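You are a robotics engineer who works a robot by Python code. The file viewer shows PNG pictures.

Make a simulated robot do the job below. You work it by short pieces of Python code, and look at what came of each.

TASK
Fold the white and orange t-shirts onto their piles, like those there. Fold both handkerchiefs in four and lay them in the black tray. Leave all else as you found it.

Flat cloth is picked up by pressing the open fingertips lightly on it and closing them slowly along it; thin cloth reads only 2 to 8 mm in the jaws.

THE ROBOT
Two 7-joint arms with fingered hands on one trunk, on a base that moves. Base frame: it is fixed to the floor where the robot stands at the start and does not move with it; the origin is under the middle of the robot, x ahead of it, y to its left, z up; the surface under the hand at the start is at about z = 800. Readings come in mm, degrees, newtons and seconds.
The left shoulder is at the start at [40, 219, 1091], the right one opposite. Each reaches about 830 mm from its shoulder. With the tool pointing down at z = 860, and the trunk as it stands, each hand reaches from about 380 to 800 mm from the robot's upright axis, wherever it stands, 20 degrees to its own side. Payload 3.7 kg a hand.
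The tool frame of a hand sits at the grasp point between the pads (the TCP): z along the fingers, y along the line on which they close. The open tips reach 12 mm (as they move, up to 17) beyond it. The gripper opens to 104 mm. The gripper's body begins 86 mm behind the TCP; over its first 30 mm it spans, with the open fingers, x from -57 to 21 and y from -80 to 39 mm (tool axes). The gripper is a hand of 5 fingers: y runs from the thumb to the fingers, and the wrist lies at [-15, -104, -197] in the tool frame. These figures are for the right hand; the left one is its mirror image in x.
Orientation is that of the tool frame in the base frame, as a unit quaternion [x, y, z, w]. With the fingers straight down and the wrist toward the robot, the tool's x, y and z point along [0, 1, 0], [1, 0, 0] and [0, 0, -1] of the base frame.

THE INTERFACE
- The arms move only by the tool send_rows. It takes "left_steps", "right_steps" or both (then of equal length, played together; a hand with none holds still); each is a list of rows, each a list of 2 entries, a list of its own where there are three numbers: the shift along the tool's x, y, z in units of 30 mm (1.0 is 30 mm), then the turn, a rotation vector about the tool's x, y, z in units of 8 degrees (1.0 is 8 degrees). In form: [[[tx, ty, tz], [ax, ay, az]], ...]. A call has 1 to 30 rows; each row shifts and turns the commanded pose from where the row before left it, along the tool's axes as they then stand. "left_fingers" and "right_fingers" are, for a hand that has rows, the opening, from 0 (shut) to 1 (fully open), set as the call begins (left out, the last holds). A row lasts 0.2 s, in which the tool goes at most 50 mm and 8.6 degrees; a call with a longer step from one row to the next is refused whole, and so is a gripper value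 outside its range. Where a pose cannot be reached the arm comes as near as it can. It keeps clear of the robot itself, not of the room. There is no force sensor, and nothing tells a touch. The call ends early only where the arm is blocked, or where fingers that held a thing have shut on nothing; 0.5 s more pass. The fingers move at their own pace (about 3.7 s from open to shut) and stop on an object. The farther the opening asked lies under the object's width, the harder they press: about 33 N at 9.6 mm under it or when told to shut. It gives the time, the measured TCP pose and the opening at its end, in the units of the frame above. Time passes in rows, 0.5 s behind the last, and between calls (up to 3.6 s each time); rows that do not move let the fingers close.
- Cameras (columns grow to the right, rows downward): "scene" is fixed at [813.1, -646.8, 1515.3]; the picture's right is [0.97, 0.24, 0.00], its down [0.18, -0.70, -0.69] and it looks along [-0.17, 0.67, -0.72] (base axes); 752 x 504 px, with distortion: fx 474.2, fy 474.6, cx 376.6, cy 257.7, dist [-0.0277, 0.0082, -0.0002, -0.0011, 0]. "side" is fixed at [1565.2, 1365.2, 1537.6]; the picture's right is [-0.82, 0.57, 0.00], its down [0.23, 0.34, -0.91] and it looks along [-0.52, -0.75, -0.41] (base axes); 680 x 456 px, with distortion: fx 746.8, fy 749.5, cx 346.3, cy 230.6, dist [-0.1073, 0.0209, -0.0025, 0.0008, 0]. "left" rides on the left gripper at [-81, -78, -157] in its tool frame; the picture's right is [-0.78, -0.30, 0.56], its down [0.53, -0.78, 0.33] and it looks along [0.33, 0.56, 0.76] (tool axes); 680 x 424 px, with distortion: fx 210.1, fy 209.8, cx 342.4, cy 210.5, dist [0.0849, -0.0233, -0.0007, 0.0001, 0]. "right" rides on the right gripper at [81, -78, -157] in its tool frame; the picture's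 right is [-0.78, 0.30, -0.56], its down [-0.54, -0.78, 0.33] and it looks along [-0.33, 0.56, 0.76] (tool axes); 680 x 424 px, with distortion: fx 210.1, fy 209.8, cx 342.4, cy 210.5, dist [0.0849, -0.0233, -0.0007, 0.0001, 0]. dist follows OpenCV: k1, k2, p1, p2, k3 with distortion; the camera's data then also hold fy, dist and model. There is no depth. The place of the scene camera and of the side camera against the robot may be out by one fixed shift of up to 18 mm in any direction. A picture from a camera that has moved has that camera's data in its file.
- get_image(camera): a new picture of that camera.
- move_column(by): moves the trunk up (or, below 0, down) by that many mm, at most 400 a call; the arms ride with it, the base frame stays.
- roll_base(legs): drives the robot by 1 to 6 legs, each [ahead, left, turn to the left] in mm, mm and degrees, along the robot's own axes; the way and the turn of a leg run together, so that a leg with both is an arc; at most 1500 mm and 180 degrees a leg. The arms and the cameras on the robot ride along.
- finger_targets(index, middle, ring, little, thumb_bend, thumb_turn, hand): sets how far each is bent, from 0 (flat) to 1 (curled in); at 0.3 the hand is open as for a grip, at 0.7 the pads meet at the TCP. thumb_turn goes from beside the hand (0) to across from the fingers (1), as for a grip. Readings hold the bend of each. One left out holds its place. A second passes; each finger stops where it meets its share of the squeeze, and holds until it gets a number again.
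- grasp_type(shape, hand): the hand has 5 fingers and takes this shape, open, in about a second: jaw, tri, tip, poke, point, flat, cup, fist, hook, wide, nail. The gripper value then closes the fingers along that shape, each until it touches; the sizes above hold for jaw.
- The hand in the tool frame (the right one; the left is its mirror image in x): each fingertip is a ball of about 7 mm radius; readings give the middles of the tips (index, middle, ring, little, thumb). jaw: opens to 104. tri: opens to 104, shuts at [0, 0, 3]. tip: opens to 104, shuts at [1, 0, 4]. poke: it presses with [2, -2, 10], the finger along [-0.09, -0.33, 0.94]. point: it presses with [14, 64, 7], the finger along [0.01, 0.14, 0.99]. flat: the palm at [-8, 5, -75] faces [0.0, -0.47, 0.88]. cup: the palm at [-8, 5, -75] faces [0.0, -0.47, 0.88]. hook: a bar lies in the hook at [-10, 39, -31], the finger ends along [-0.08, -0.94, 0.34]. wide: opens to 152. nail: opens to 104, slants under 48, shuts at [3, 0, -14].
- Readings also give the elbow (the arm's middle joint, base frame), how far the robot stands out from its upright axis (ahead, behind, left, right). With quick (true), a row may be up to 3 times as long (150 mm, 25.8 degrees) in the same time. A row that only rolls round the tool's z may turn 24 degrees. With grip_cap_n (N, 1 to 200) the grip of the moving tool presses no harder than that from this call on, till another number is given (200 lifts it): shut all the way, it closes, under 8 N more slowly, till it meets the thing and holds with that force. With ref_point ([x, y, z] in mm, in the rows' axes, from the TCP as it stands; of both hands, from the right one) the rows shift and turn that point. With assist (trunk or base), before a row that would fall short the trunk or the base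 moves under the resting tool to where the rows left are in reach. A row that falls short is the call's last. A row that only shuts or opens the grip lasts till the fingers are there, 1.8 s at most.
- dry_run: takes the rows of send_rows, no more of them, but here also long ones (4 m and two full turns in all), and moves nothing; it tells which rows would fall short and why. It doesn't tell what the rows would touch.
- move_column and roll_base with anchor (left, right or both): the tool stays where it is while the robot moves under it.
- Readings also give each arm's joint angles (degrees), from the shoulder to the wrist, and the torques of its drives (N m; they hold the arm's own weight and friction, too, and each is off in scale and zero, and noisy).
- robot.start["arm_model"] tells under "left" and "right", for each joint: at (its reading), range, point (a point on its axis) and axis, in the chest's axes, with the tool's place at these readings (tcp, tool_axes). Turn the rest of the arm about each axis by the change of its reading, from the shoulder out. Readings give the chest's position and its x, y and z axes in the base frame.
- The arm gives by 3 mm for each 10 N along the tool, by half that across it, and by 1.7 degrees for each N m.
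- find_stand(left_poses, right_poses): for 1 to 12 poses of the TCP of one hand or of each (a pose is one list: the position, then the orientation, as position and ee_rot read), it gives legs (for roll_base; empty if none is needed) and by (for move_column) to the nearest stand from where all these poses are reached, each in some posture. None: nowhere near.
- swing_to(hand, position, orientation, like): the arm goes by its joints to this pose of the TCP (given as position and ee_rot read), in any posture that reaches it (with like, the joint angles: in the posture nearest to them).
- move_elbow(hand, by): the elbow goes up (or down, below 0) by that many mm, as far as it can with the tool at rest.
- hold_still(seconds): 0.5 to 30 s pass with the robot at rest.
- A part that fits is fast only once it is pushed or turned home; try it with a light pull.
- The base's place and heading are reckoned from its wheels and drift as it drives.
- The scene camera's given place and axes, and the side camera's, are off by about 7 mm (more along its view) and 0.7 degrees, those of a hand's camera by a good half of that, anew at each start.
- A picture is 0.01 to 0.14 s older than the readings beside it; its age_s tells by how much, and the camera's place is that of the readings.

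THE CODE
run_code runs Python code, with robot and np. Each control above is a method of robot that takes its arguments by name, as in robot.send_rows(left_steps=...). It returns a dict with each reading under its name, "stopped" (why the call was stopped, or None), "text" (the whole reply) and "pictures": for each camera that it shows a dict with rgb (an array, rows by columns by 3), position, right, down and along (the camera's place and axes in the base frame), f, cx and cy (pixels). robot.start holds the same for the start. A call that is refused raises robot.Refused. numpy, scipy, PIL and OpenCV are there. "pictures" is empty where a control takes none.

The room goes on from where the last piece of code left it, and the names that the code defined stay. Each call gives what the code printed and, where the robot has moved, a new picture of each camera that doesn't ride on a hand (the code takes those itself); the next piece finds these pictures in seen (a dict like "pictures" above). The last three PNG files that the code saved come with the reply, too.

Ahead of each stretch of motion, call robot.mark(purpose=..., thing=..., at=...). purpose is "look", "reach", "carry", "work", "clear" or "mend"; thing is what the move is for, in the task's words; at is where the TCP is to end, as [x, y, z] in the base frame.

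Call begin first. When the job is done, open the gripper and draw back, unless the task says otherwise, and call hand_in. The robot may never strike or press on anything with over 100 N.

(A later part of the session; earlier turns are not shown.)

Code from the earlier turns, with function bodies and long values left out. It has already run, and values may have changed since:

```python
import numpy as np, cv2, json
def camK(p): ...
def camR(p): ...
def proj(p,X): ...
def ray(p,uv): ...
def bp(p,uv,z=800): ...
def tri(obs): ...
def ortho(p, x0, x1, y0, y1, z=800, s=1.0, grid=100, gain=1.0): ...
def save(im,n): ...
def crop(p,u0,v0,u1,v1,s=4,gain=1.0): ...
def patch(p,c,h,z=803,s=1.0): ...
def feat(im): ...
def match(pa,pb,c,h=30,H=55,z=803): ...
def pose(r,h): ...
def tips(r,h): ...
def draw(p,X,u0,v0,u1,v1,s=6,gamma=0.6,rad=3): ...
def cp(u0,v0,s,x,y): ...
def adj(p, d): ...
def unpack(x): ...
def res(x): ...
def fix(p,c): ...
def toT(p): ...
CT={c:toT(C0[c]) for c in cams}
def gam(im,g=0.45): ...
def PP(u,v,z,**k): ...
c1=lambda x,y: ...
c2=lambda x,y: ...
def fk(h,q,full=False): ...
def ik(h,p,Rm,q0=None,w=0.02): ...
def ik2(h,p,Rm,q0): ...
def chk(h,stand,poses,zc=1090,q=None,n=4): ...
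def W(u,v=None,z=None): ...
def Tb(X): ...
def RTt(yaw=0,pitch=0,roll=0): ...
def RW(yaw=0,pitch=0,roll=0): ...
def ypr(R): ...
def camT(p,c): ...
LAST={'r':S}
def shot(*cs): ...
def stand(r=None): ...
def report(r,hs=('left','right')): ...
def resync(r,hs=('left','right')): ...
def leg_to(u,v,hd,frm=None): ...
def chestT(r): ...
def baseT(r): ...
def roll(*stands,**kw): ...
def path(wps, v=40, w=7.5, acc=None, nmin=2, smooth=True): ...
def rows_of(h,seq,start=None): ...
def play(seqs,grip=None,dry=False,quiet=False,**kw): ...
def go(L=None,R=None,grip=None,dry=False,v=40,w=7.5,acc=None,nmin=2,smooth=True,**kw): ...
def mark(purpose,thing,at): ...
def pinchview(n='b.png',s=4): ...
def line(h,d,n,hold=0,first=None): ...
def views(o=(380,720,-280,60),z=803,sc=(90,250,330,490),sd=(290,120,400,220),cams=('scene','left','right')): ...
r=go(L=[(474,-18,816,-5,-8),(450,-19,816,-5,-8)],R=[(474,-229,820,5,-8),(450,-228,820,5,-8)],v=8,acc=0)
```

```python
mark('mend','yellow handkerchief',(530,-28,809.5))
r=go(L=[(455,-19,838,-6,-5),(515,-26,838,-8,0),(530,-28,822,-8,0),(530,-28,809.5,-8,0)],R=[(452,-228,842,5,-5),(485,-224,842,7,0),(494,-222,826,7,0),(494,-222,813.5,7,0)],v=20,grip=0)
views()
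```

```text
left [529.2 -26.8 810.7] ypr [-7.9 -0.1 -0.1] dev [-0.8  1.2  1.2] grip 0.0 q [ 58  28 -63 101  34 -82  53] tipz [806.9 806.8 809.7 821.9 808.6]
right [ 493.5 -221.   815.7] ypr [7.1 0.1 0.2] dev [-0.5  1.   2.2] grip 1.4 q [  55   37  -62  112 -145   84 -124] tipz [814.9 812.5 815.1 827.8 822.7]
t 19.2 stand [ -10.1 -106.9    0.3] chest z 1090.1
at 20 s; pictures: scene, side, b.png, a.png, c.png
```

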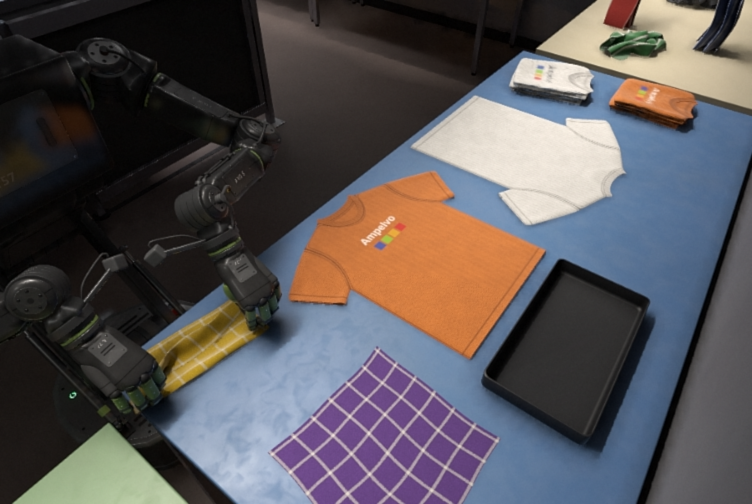

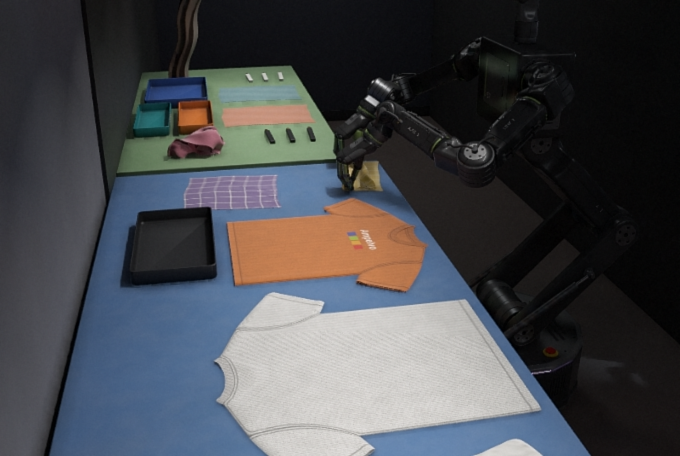

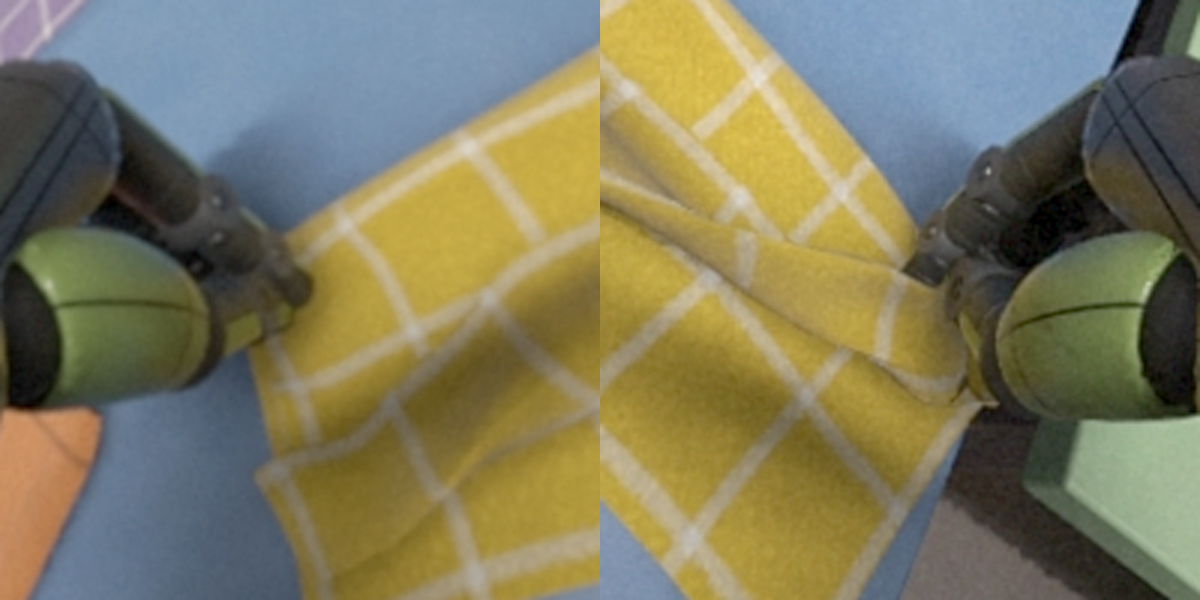

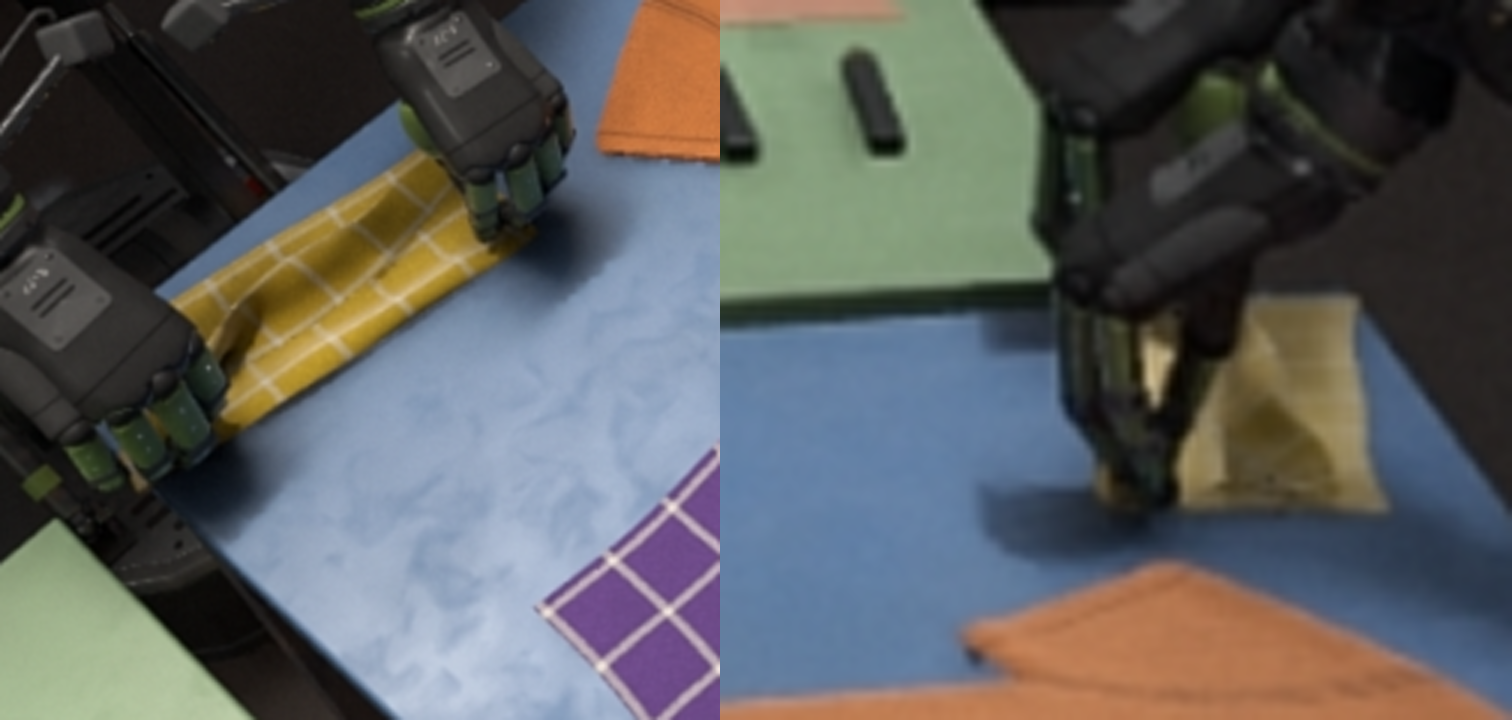

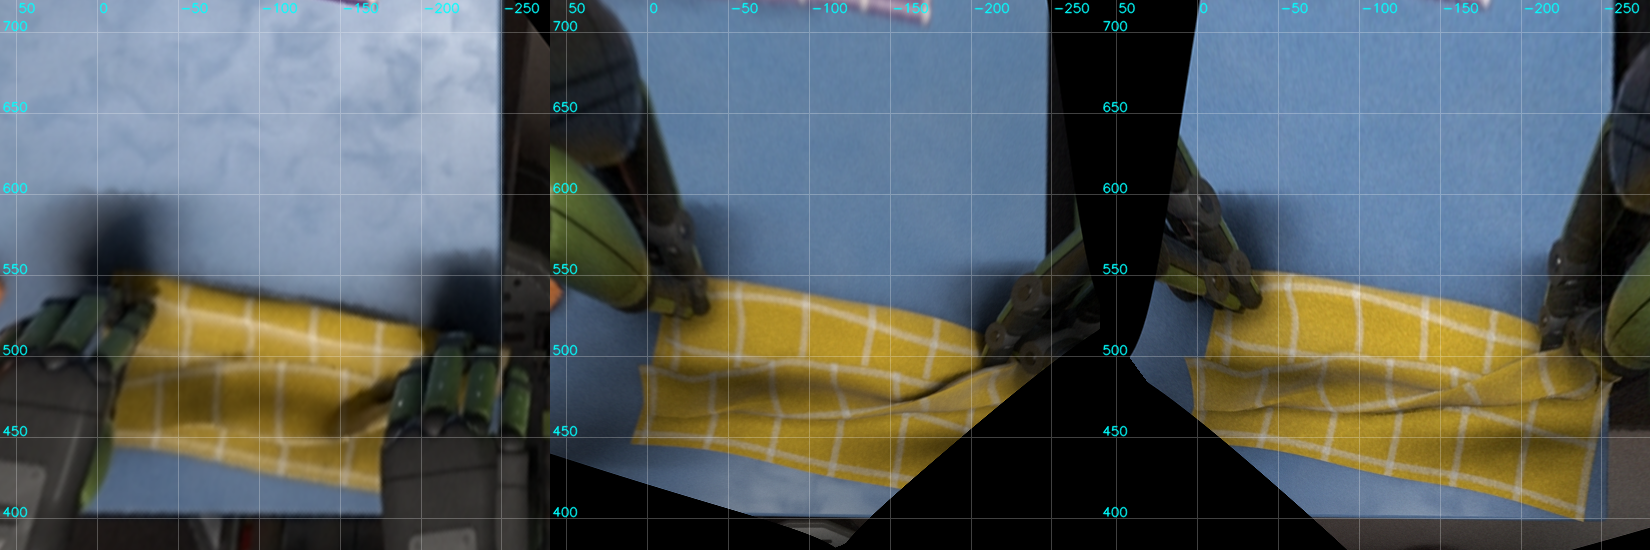

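```python
print(LAST['r']['right_fingertips'],LAST['r']['right_bend'],LAST['r']['left_fingertips'])
save(gam(crop(CT['right'],220,170,400,320,s=8),0.6),'a.png')
save(gam(crop(CT['left'],440,60,680,260,s=6),0.6),'b.png')
save(gam(crop(CT['scene'],105,330,225,430,s=10),0.6),'c.png')
```

```text
[[6.4, 5.2, 0.8], [-12.1, 6.8, 3.2], [-27.9, 3.3, 0.5], [-42.7, 5.6, -12.2], [-1.2, 13.1, -7.0]] [0.71, 0.7, 0.71, 0.71, 0.8, 1.0] [[-6.8, 1.8, 3.8], [9.7, -1.1, 3.9], [27.5, -0.5, 1.0], [42.1, 2.3, -11.3], [0.6, 0.9, 2.1]]
at 20 s; pictures: a.png, b.png, c.png
```

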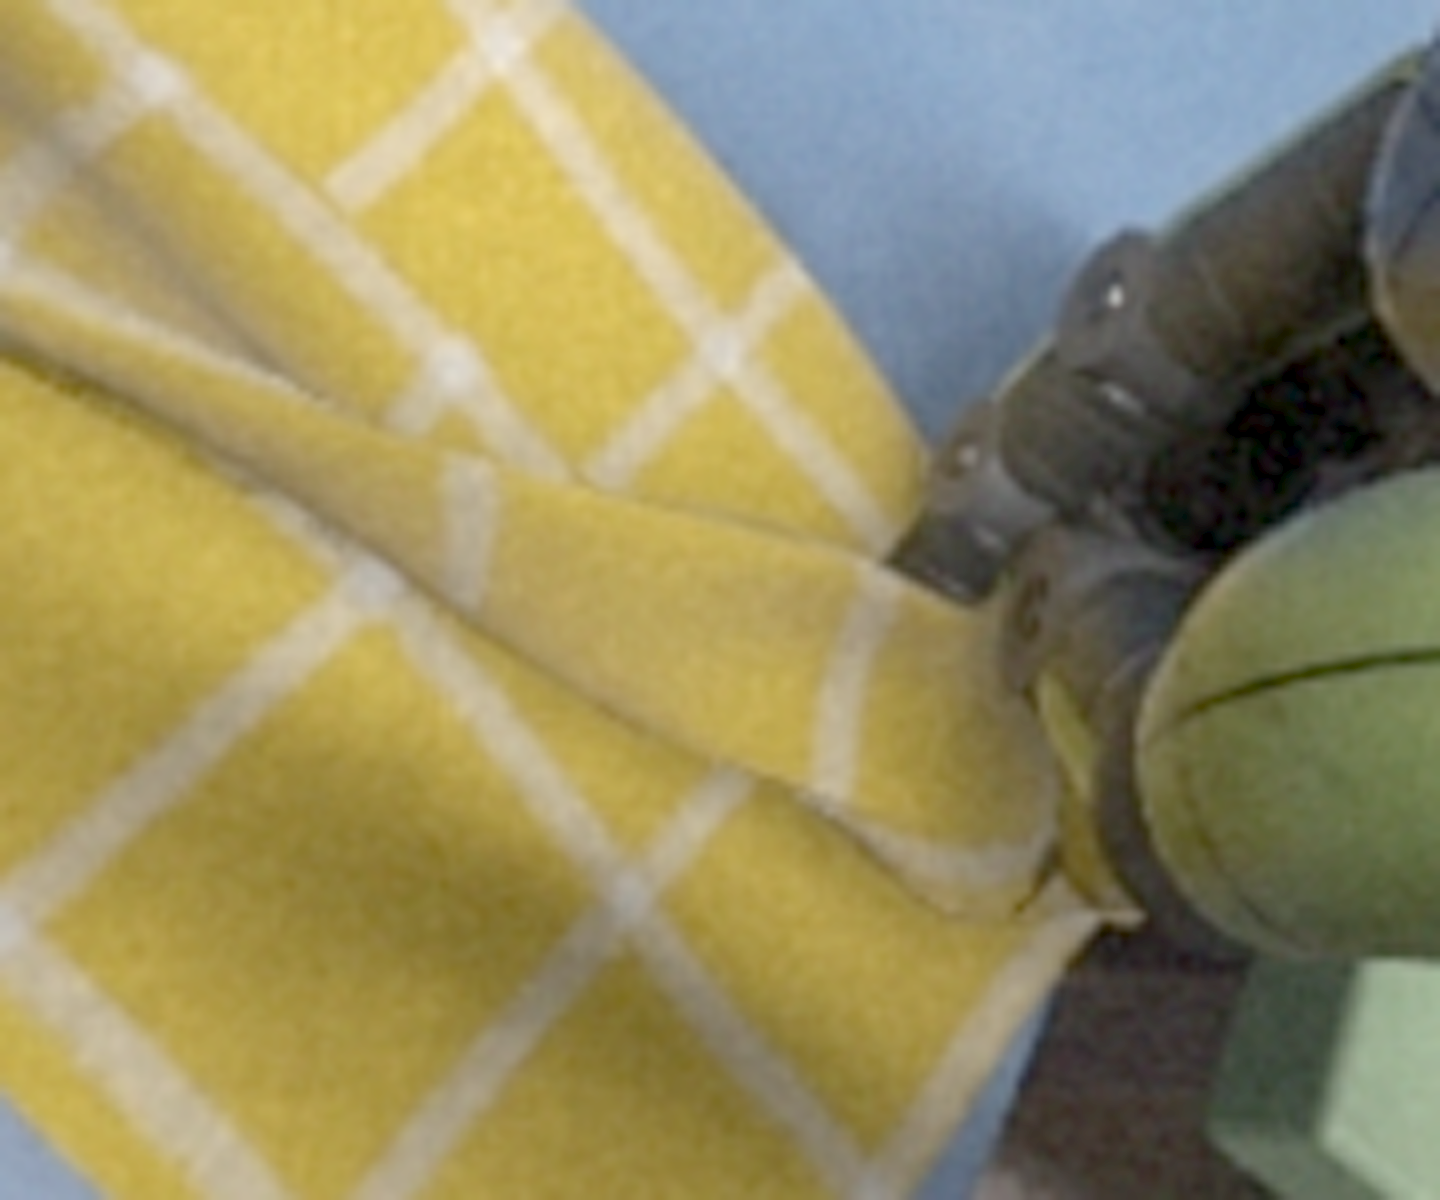

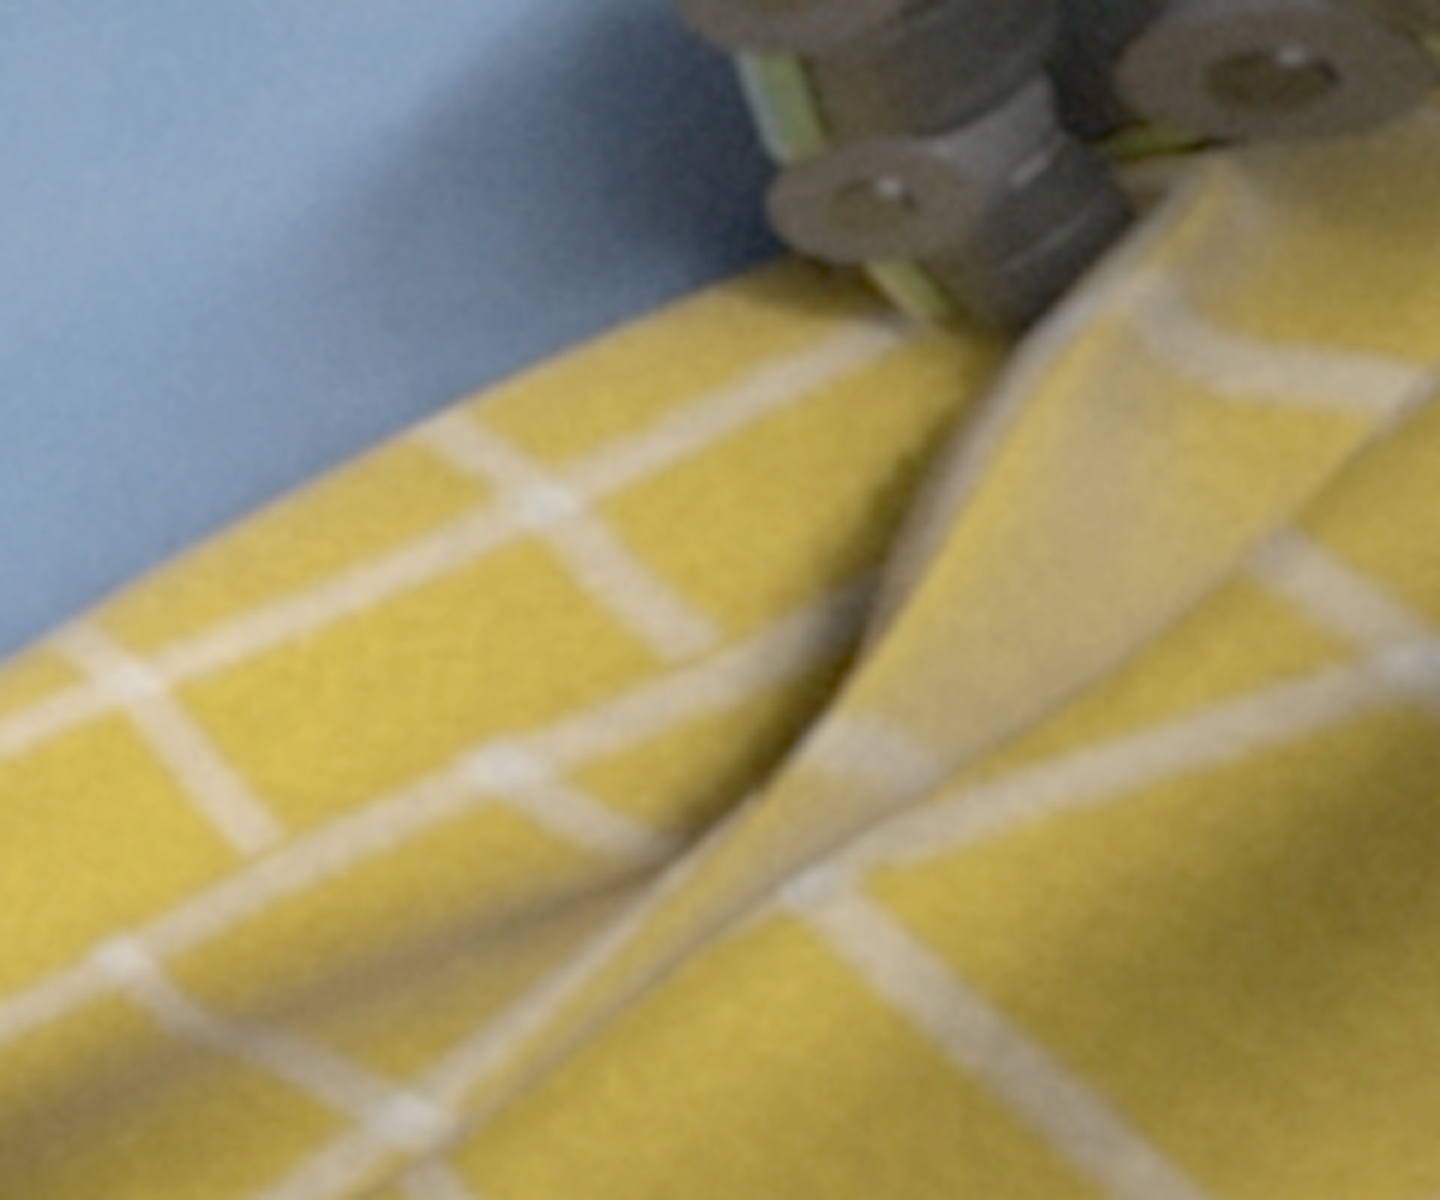

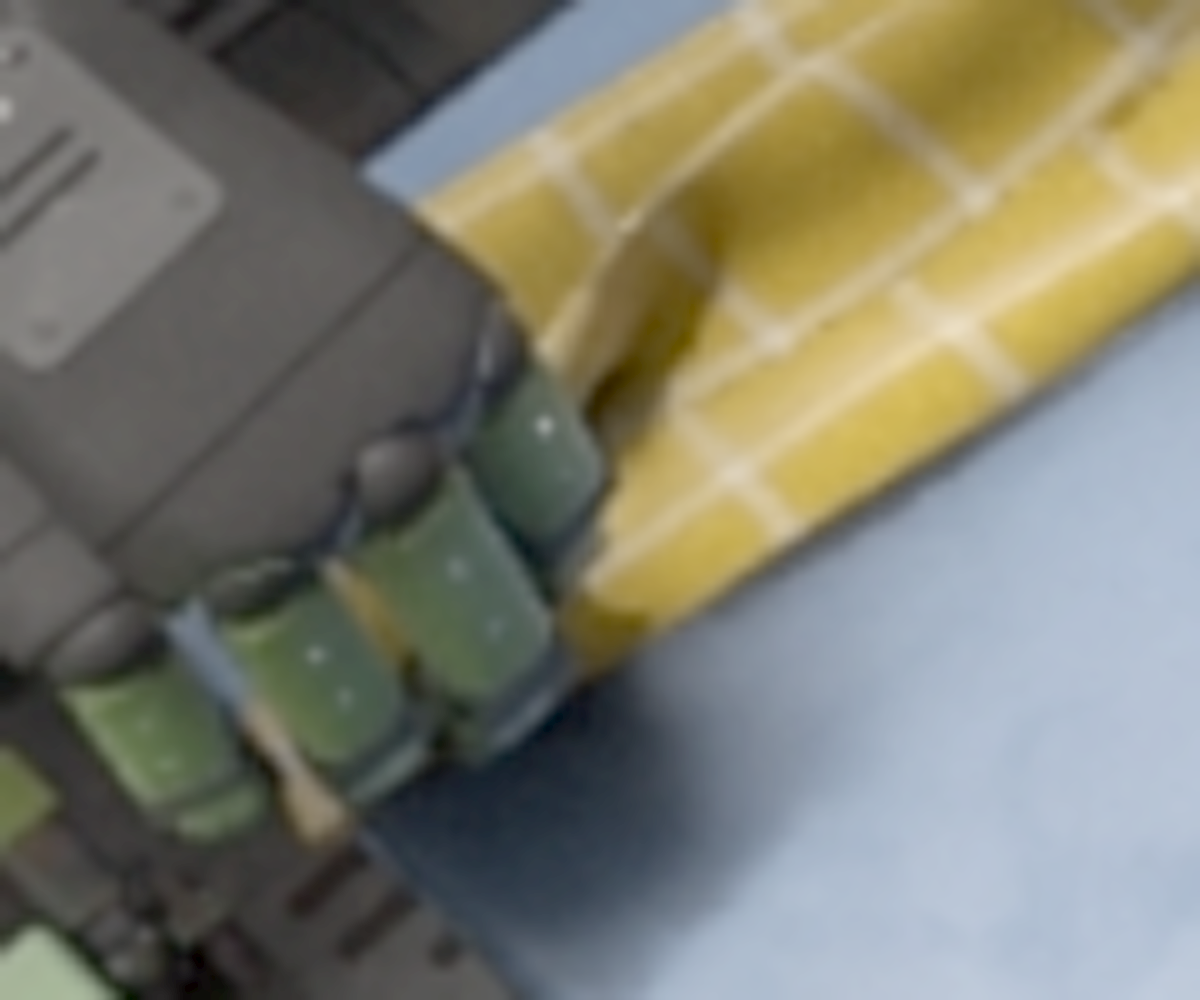

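```python
mark('mend','yellow handkerchief',(420,-12,807.5))
r=go(L=[(528,-28,807.5,-8,0)],R=[(483,-223,815,7,-8)],v=4,w=2.5,acc=0,nmin=4,grip={'right':20})
r=go(L=[(420,-14,807.5,-8,0)],R=[(403,-211,815,7,-8)],v=16,acc=1)
views(o=(330,620,-280,60))
```

```text
left [528.6 -26.9 810.3] ypr [-7.9  0.1 -0.1] dev [0.6 1.1 2.8] grip 0.0 q [ 58  28 -63 101  34 -82  53] tipz [806.5 807.4 809.3 821.6 808.2]
right [ 482.4 -222.1  817.7] ypr [ 6.9 -7.9 -0.2] dev [-0.6  0.9  2.7] grip 21.5 q [  58   35  -61  109 -137   90 -126] tipz [811.6 812.8 816.3 827.3 818. ]
t 21.1 stand [ -10.1 -106.9    0.3] chest z 1090.1
left [419.5 -13.2 810.7] ypr [-7.8  0.2 -0.1] dev [-0.5  0.8  3.2] grip 0.0 q [ 51  37 -65 126  30 -92  64] tipz [806.9 807.8 809.6 821.9 808.6]
right [ 402.3 -210.8  817.7] ypr [ 6.9 -7.9 -0.2] dev [-0.7  0.2  2.7] grip 20.3 q [  53   38  -62  126 -140   97 -116] tipz [811.5 811.3 815.4 827.2 816.7]
t 23.3 stand [ -10.1 -106.9    0.3] chest z 1090.9
at 24 s; pictures: scene, side, b.png, a.png, c.png
```

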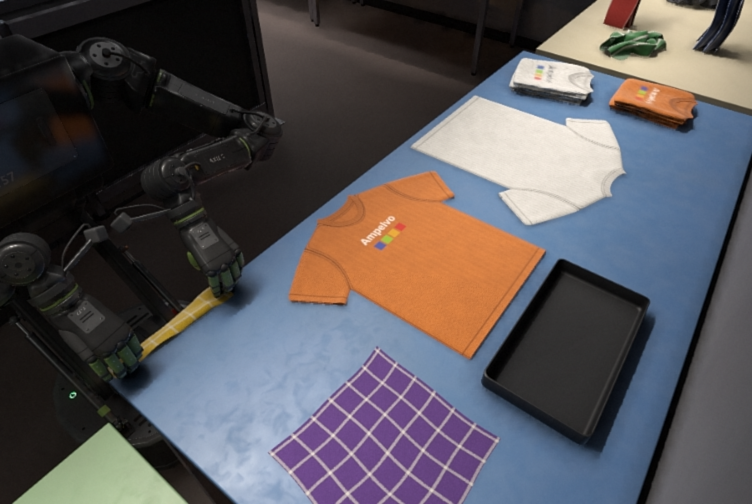

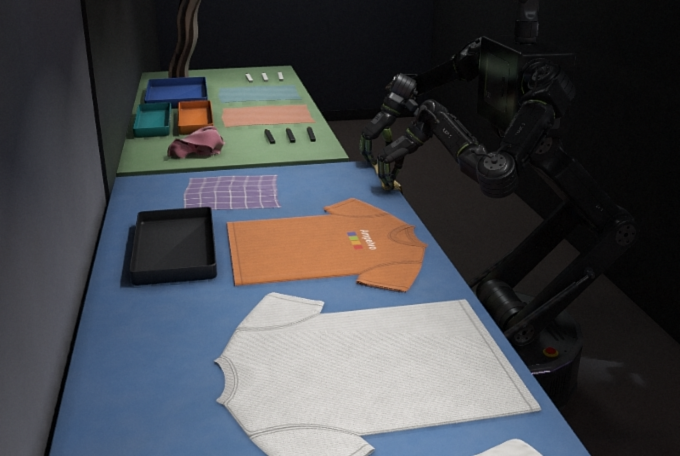

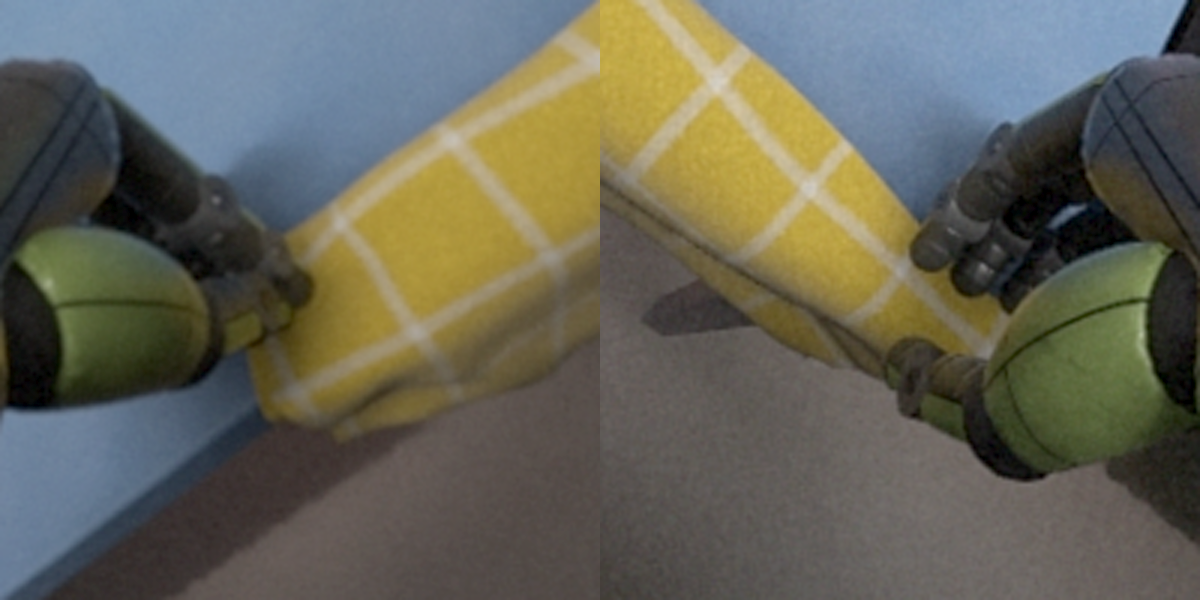

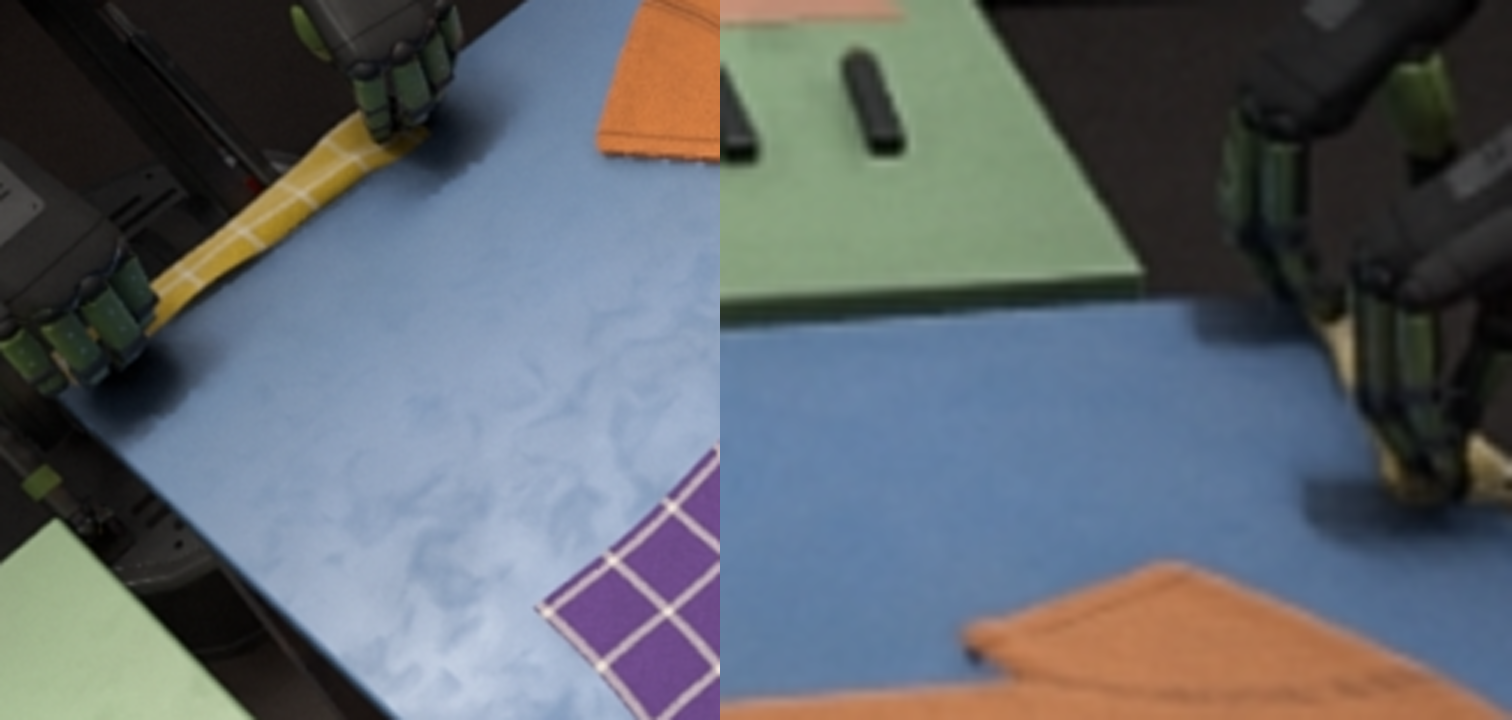

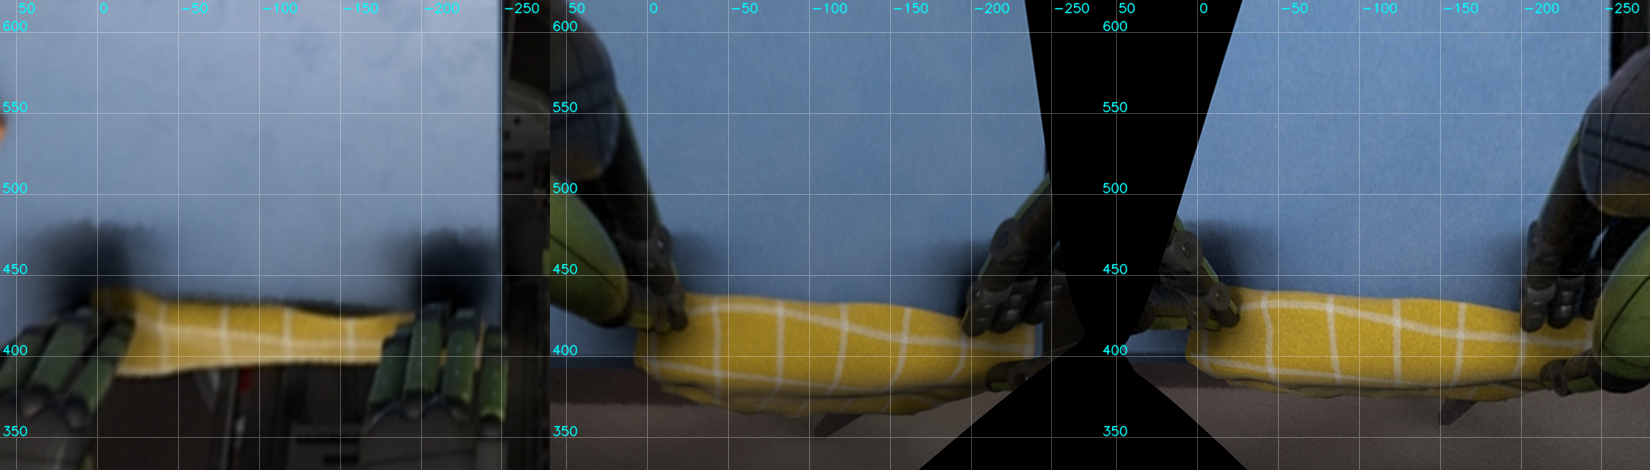

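```python
mark('mend','yellow handkerchief',(575,-4,807.5))
r=go(L=[(575,-4,807.5,-8,0)],R=[(570,-200,815,7,-8)],v=22,acc=1)
views(o=(380,680,-280,60))
```

```text
left [573.1  -3.  810. ] ypr [-8.  -0.3 -0.1] dev [-1.9  1.   2.5] grip 0.0 q [ 60  28 -62  91  38 -76  46] tipz [806.2 807.  809.  821.2 807.9]
right [ 569.8 -199.   817.6] ypr [ 7.  -8.2 -0.1] dev [-0.2  1.   2.6] grip 20.3 q [  64   24  -61   85 -136   83 -136] tipz [811.3 811.1 815.2 826.9 816.7]
t 25.9 stand [ -10.1 -106.9    0.3] chest z 1090.6
at 26 s; pictures: scene, side, b.png, a.png, c.png
```

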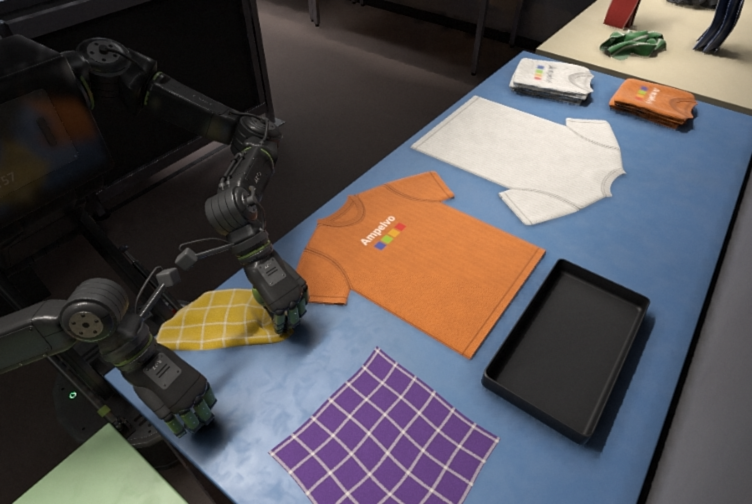

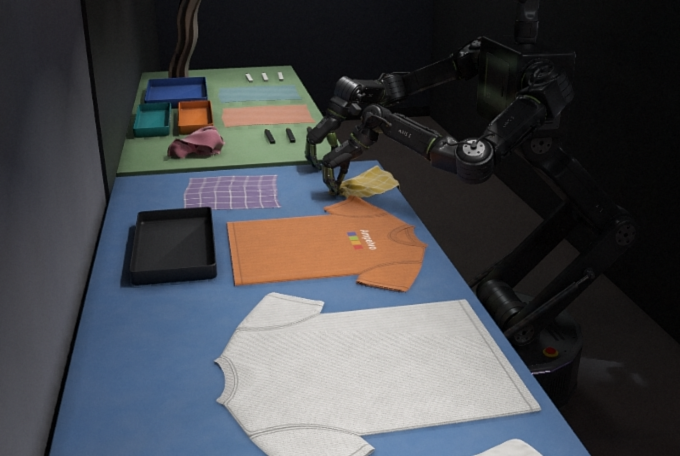

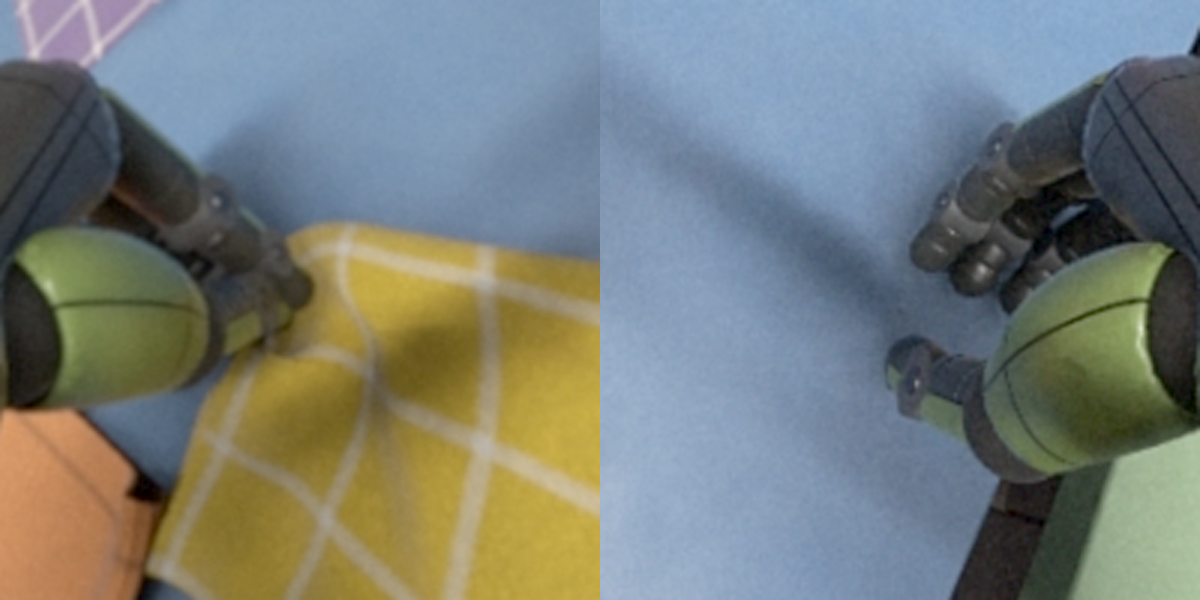

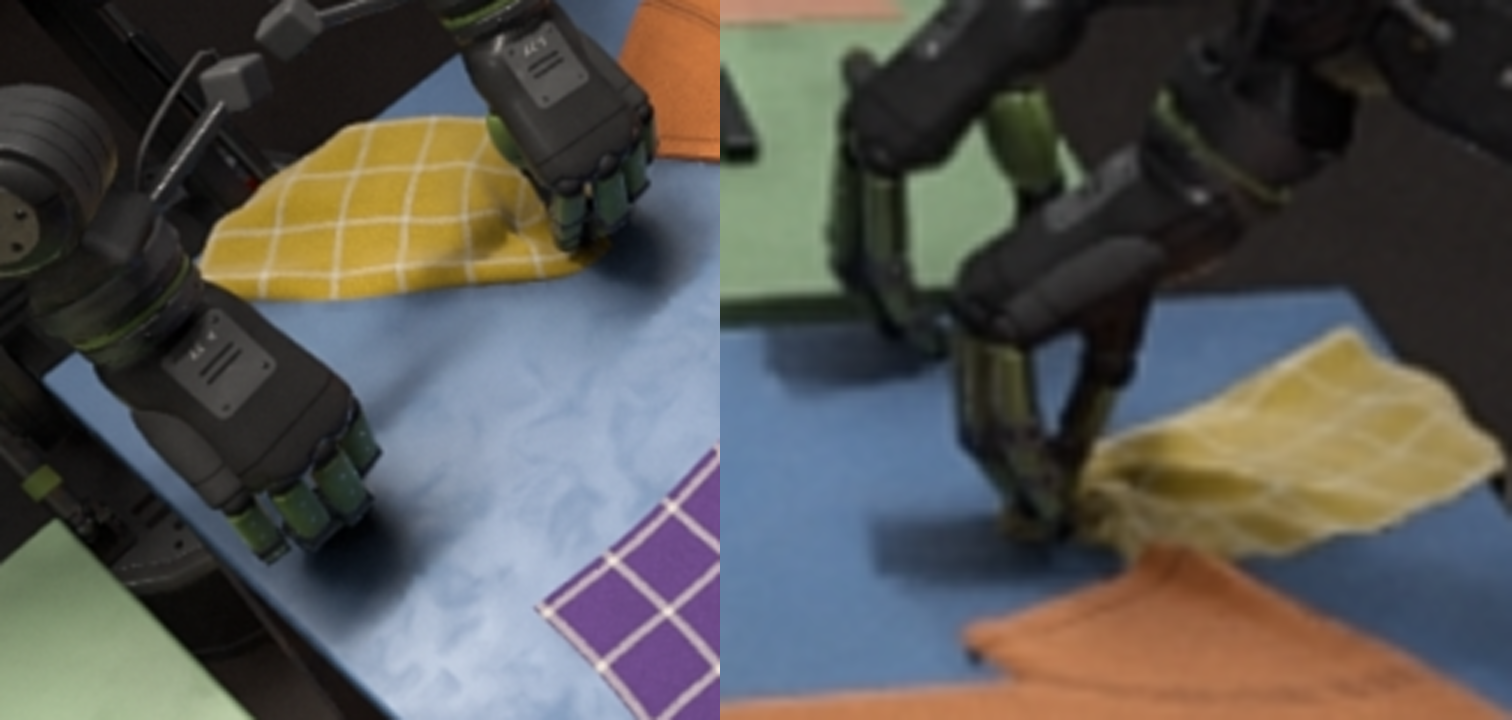

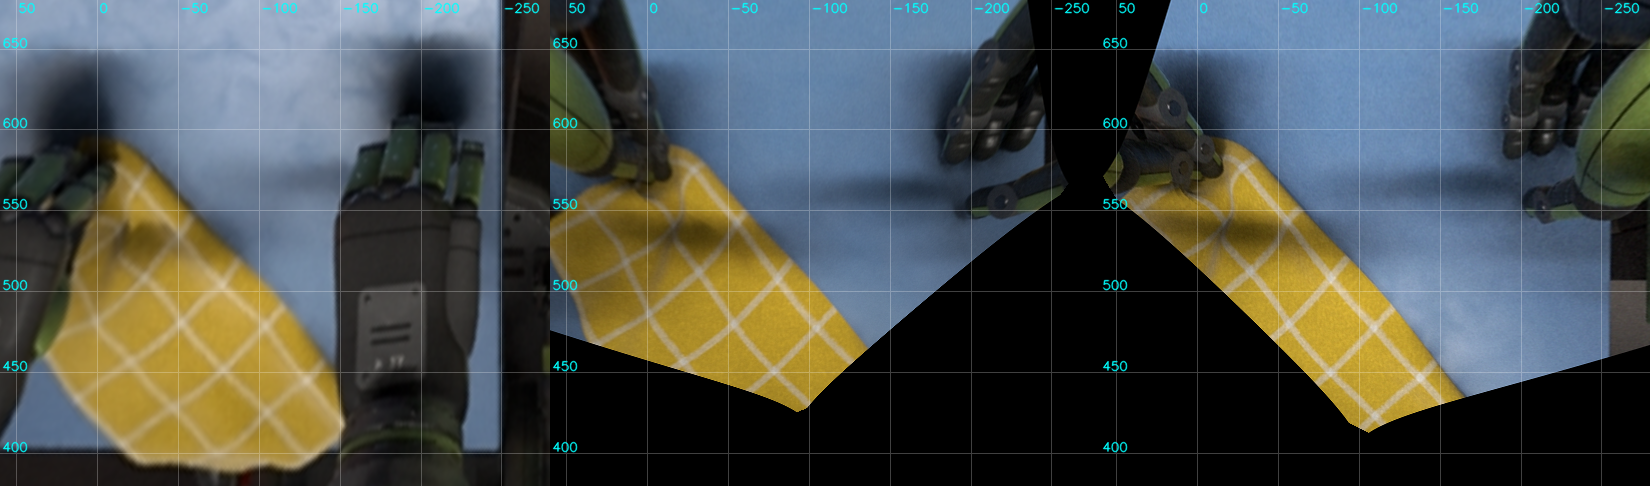

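```python
mark('mend','yellow handkerchief',(675,-118,808))
Lw=[(610,-40,807.5,-40,0),(675,-118,807.5,-75,0)]; Rw=[(560,-235,850,12,-3,3),(550,-255,880,18,0,8)]
go(L=Lw,R=Rw,v=20,dry=True)
r=go(L=Lw,R=Rw,v=20,grip={'right':40})
views(o=(380,740,-260,80))
```

```text
12 rows: left hand would fall short: row 10, 11, 12 (row 10: the arm is stretched; short by 12.0 mm and 4.0 degrees; no clear posture reaches the last pose from here; it does with the base 100.0 mm ahead and 0.0 to the left; it does with the tool turned by [-4.0, -30.0, 0.0] degrees about the base axes; with assist the robot looks for a place from which the rows are in reach)
left fingertips at the last pose, as now bent (base frame): [[570.0, -368.0, 805.0], [589.0, -367.0, 806.0], [604.0, -369.0, 808.0], [619.0, -374.0, 821.0], [578.0, -368.0, 807.0]]
right fingertips at the last pose, as now bent (base frame): [[427.0, -441.0, 879.0], [426.0, -458.0, 877.0], [426.0, -475.0, 878.0], [426.0, -492.0, 888.0], [393.0, -444.0, 879.0]]
left [655.6 -93.2 808.8] ypr [-66.1   0.1  -0.3] dev [-19.4  24.8   1.3] grip 0.0 q [ 78  -5 -55  13  84 -64 -59] tipz [805.  805.7 807.6 819.9 806.7]
right [ 550.9 -253.2  878.3] ypr [16.9 -0.4  6.9] dev [ 0.9  1.8 -1.7] grip 39.4 q [  62   40  -53   99 -124   75 -147] tipz [874.8 872.7 874.4 885.  874.8]
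t 28.9 stand [ -10.1 -106.9    0.3] chest z 1090.8
at 29 s; pictures: scene, side, b.png, a.png, c.png
```

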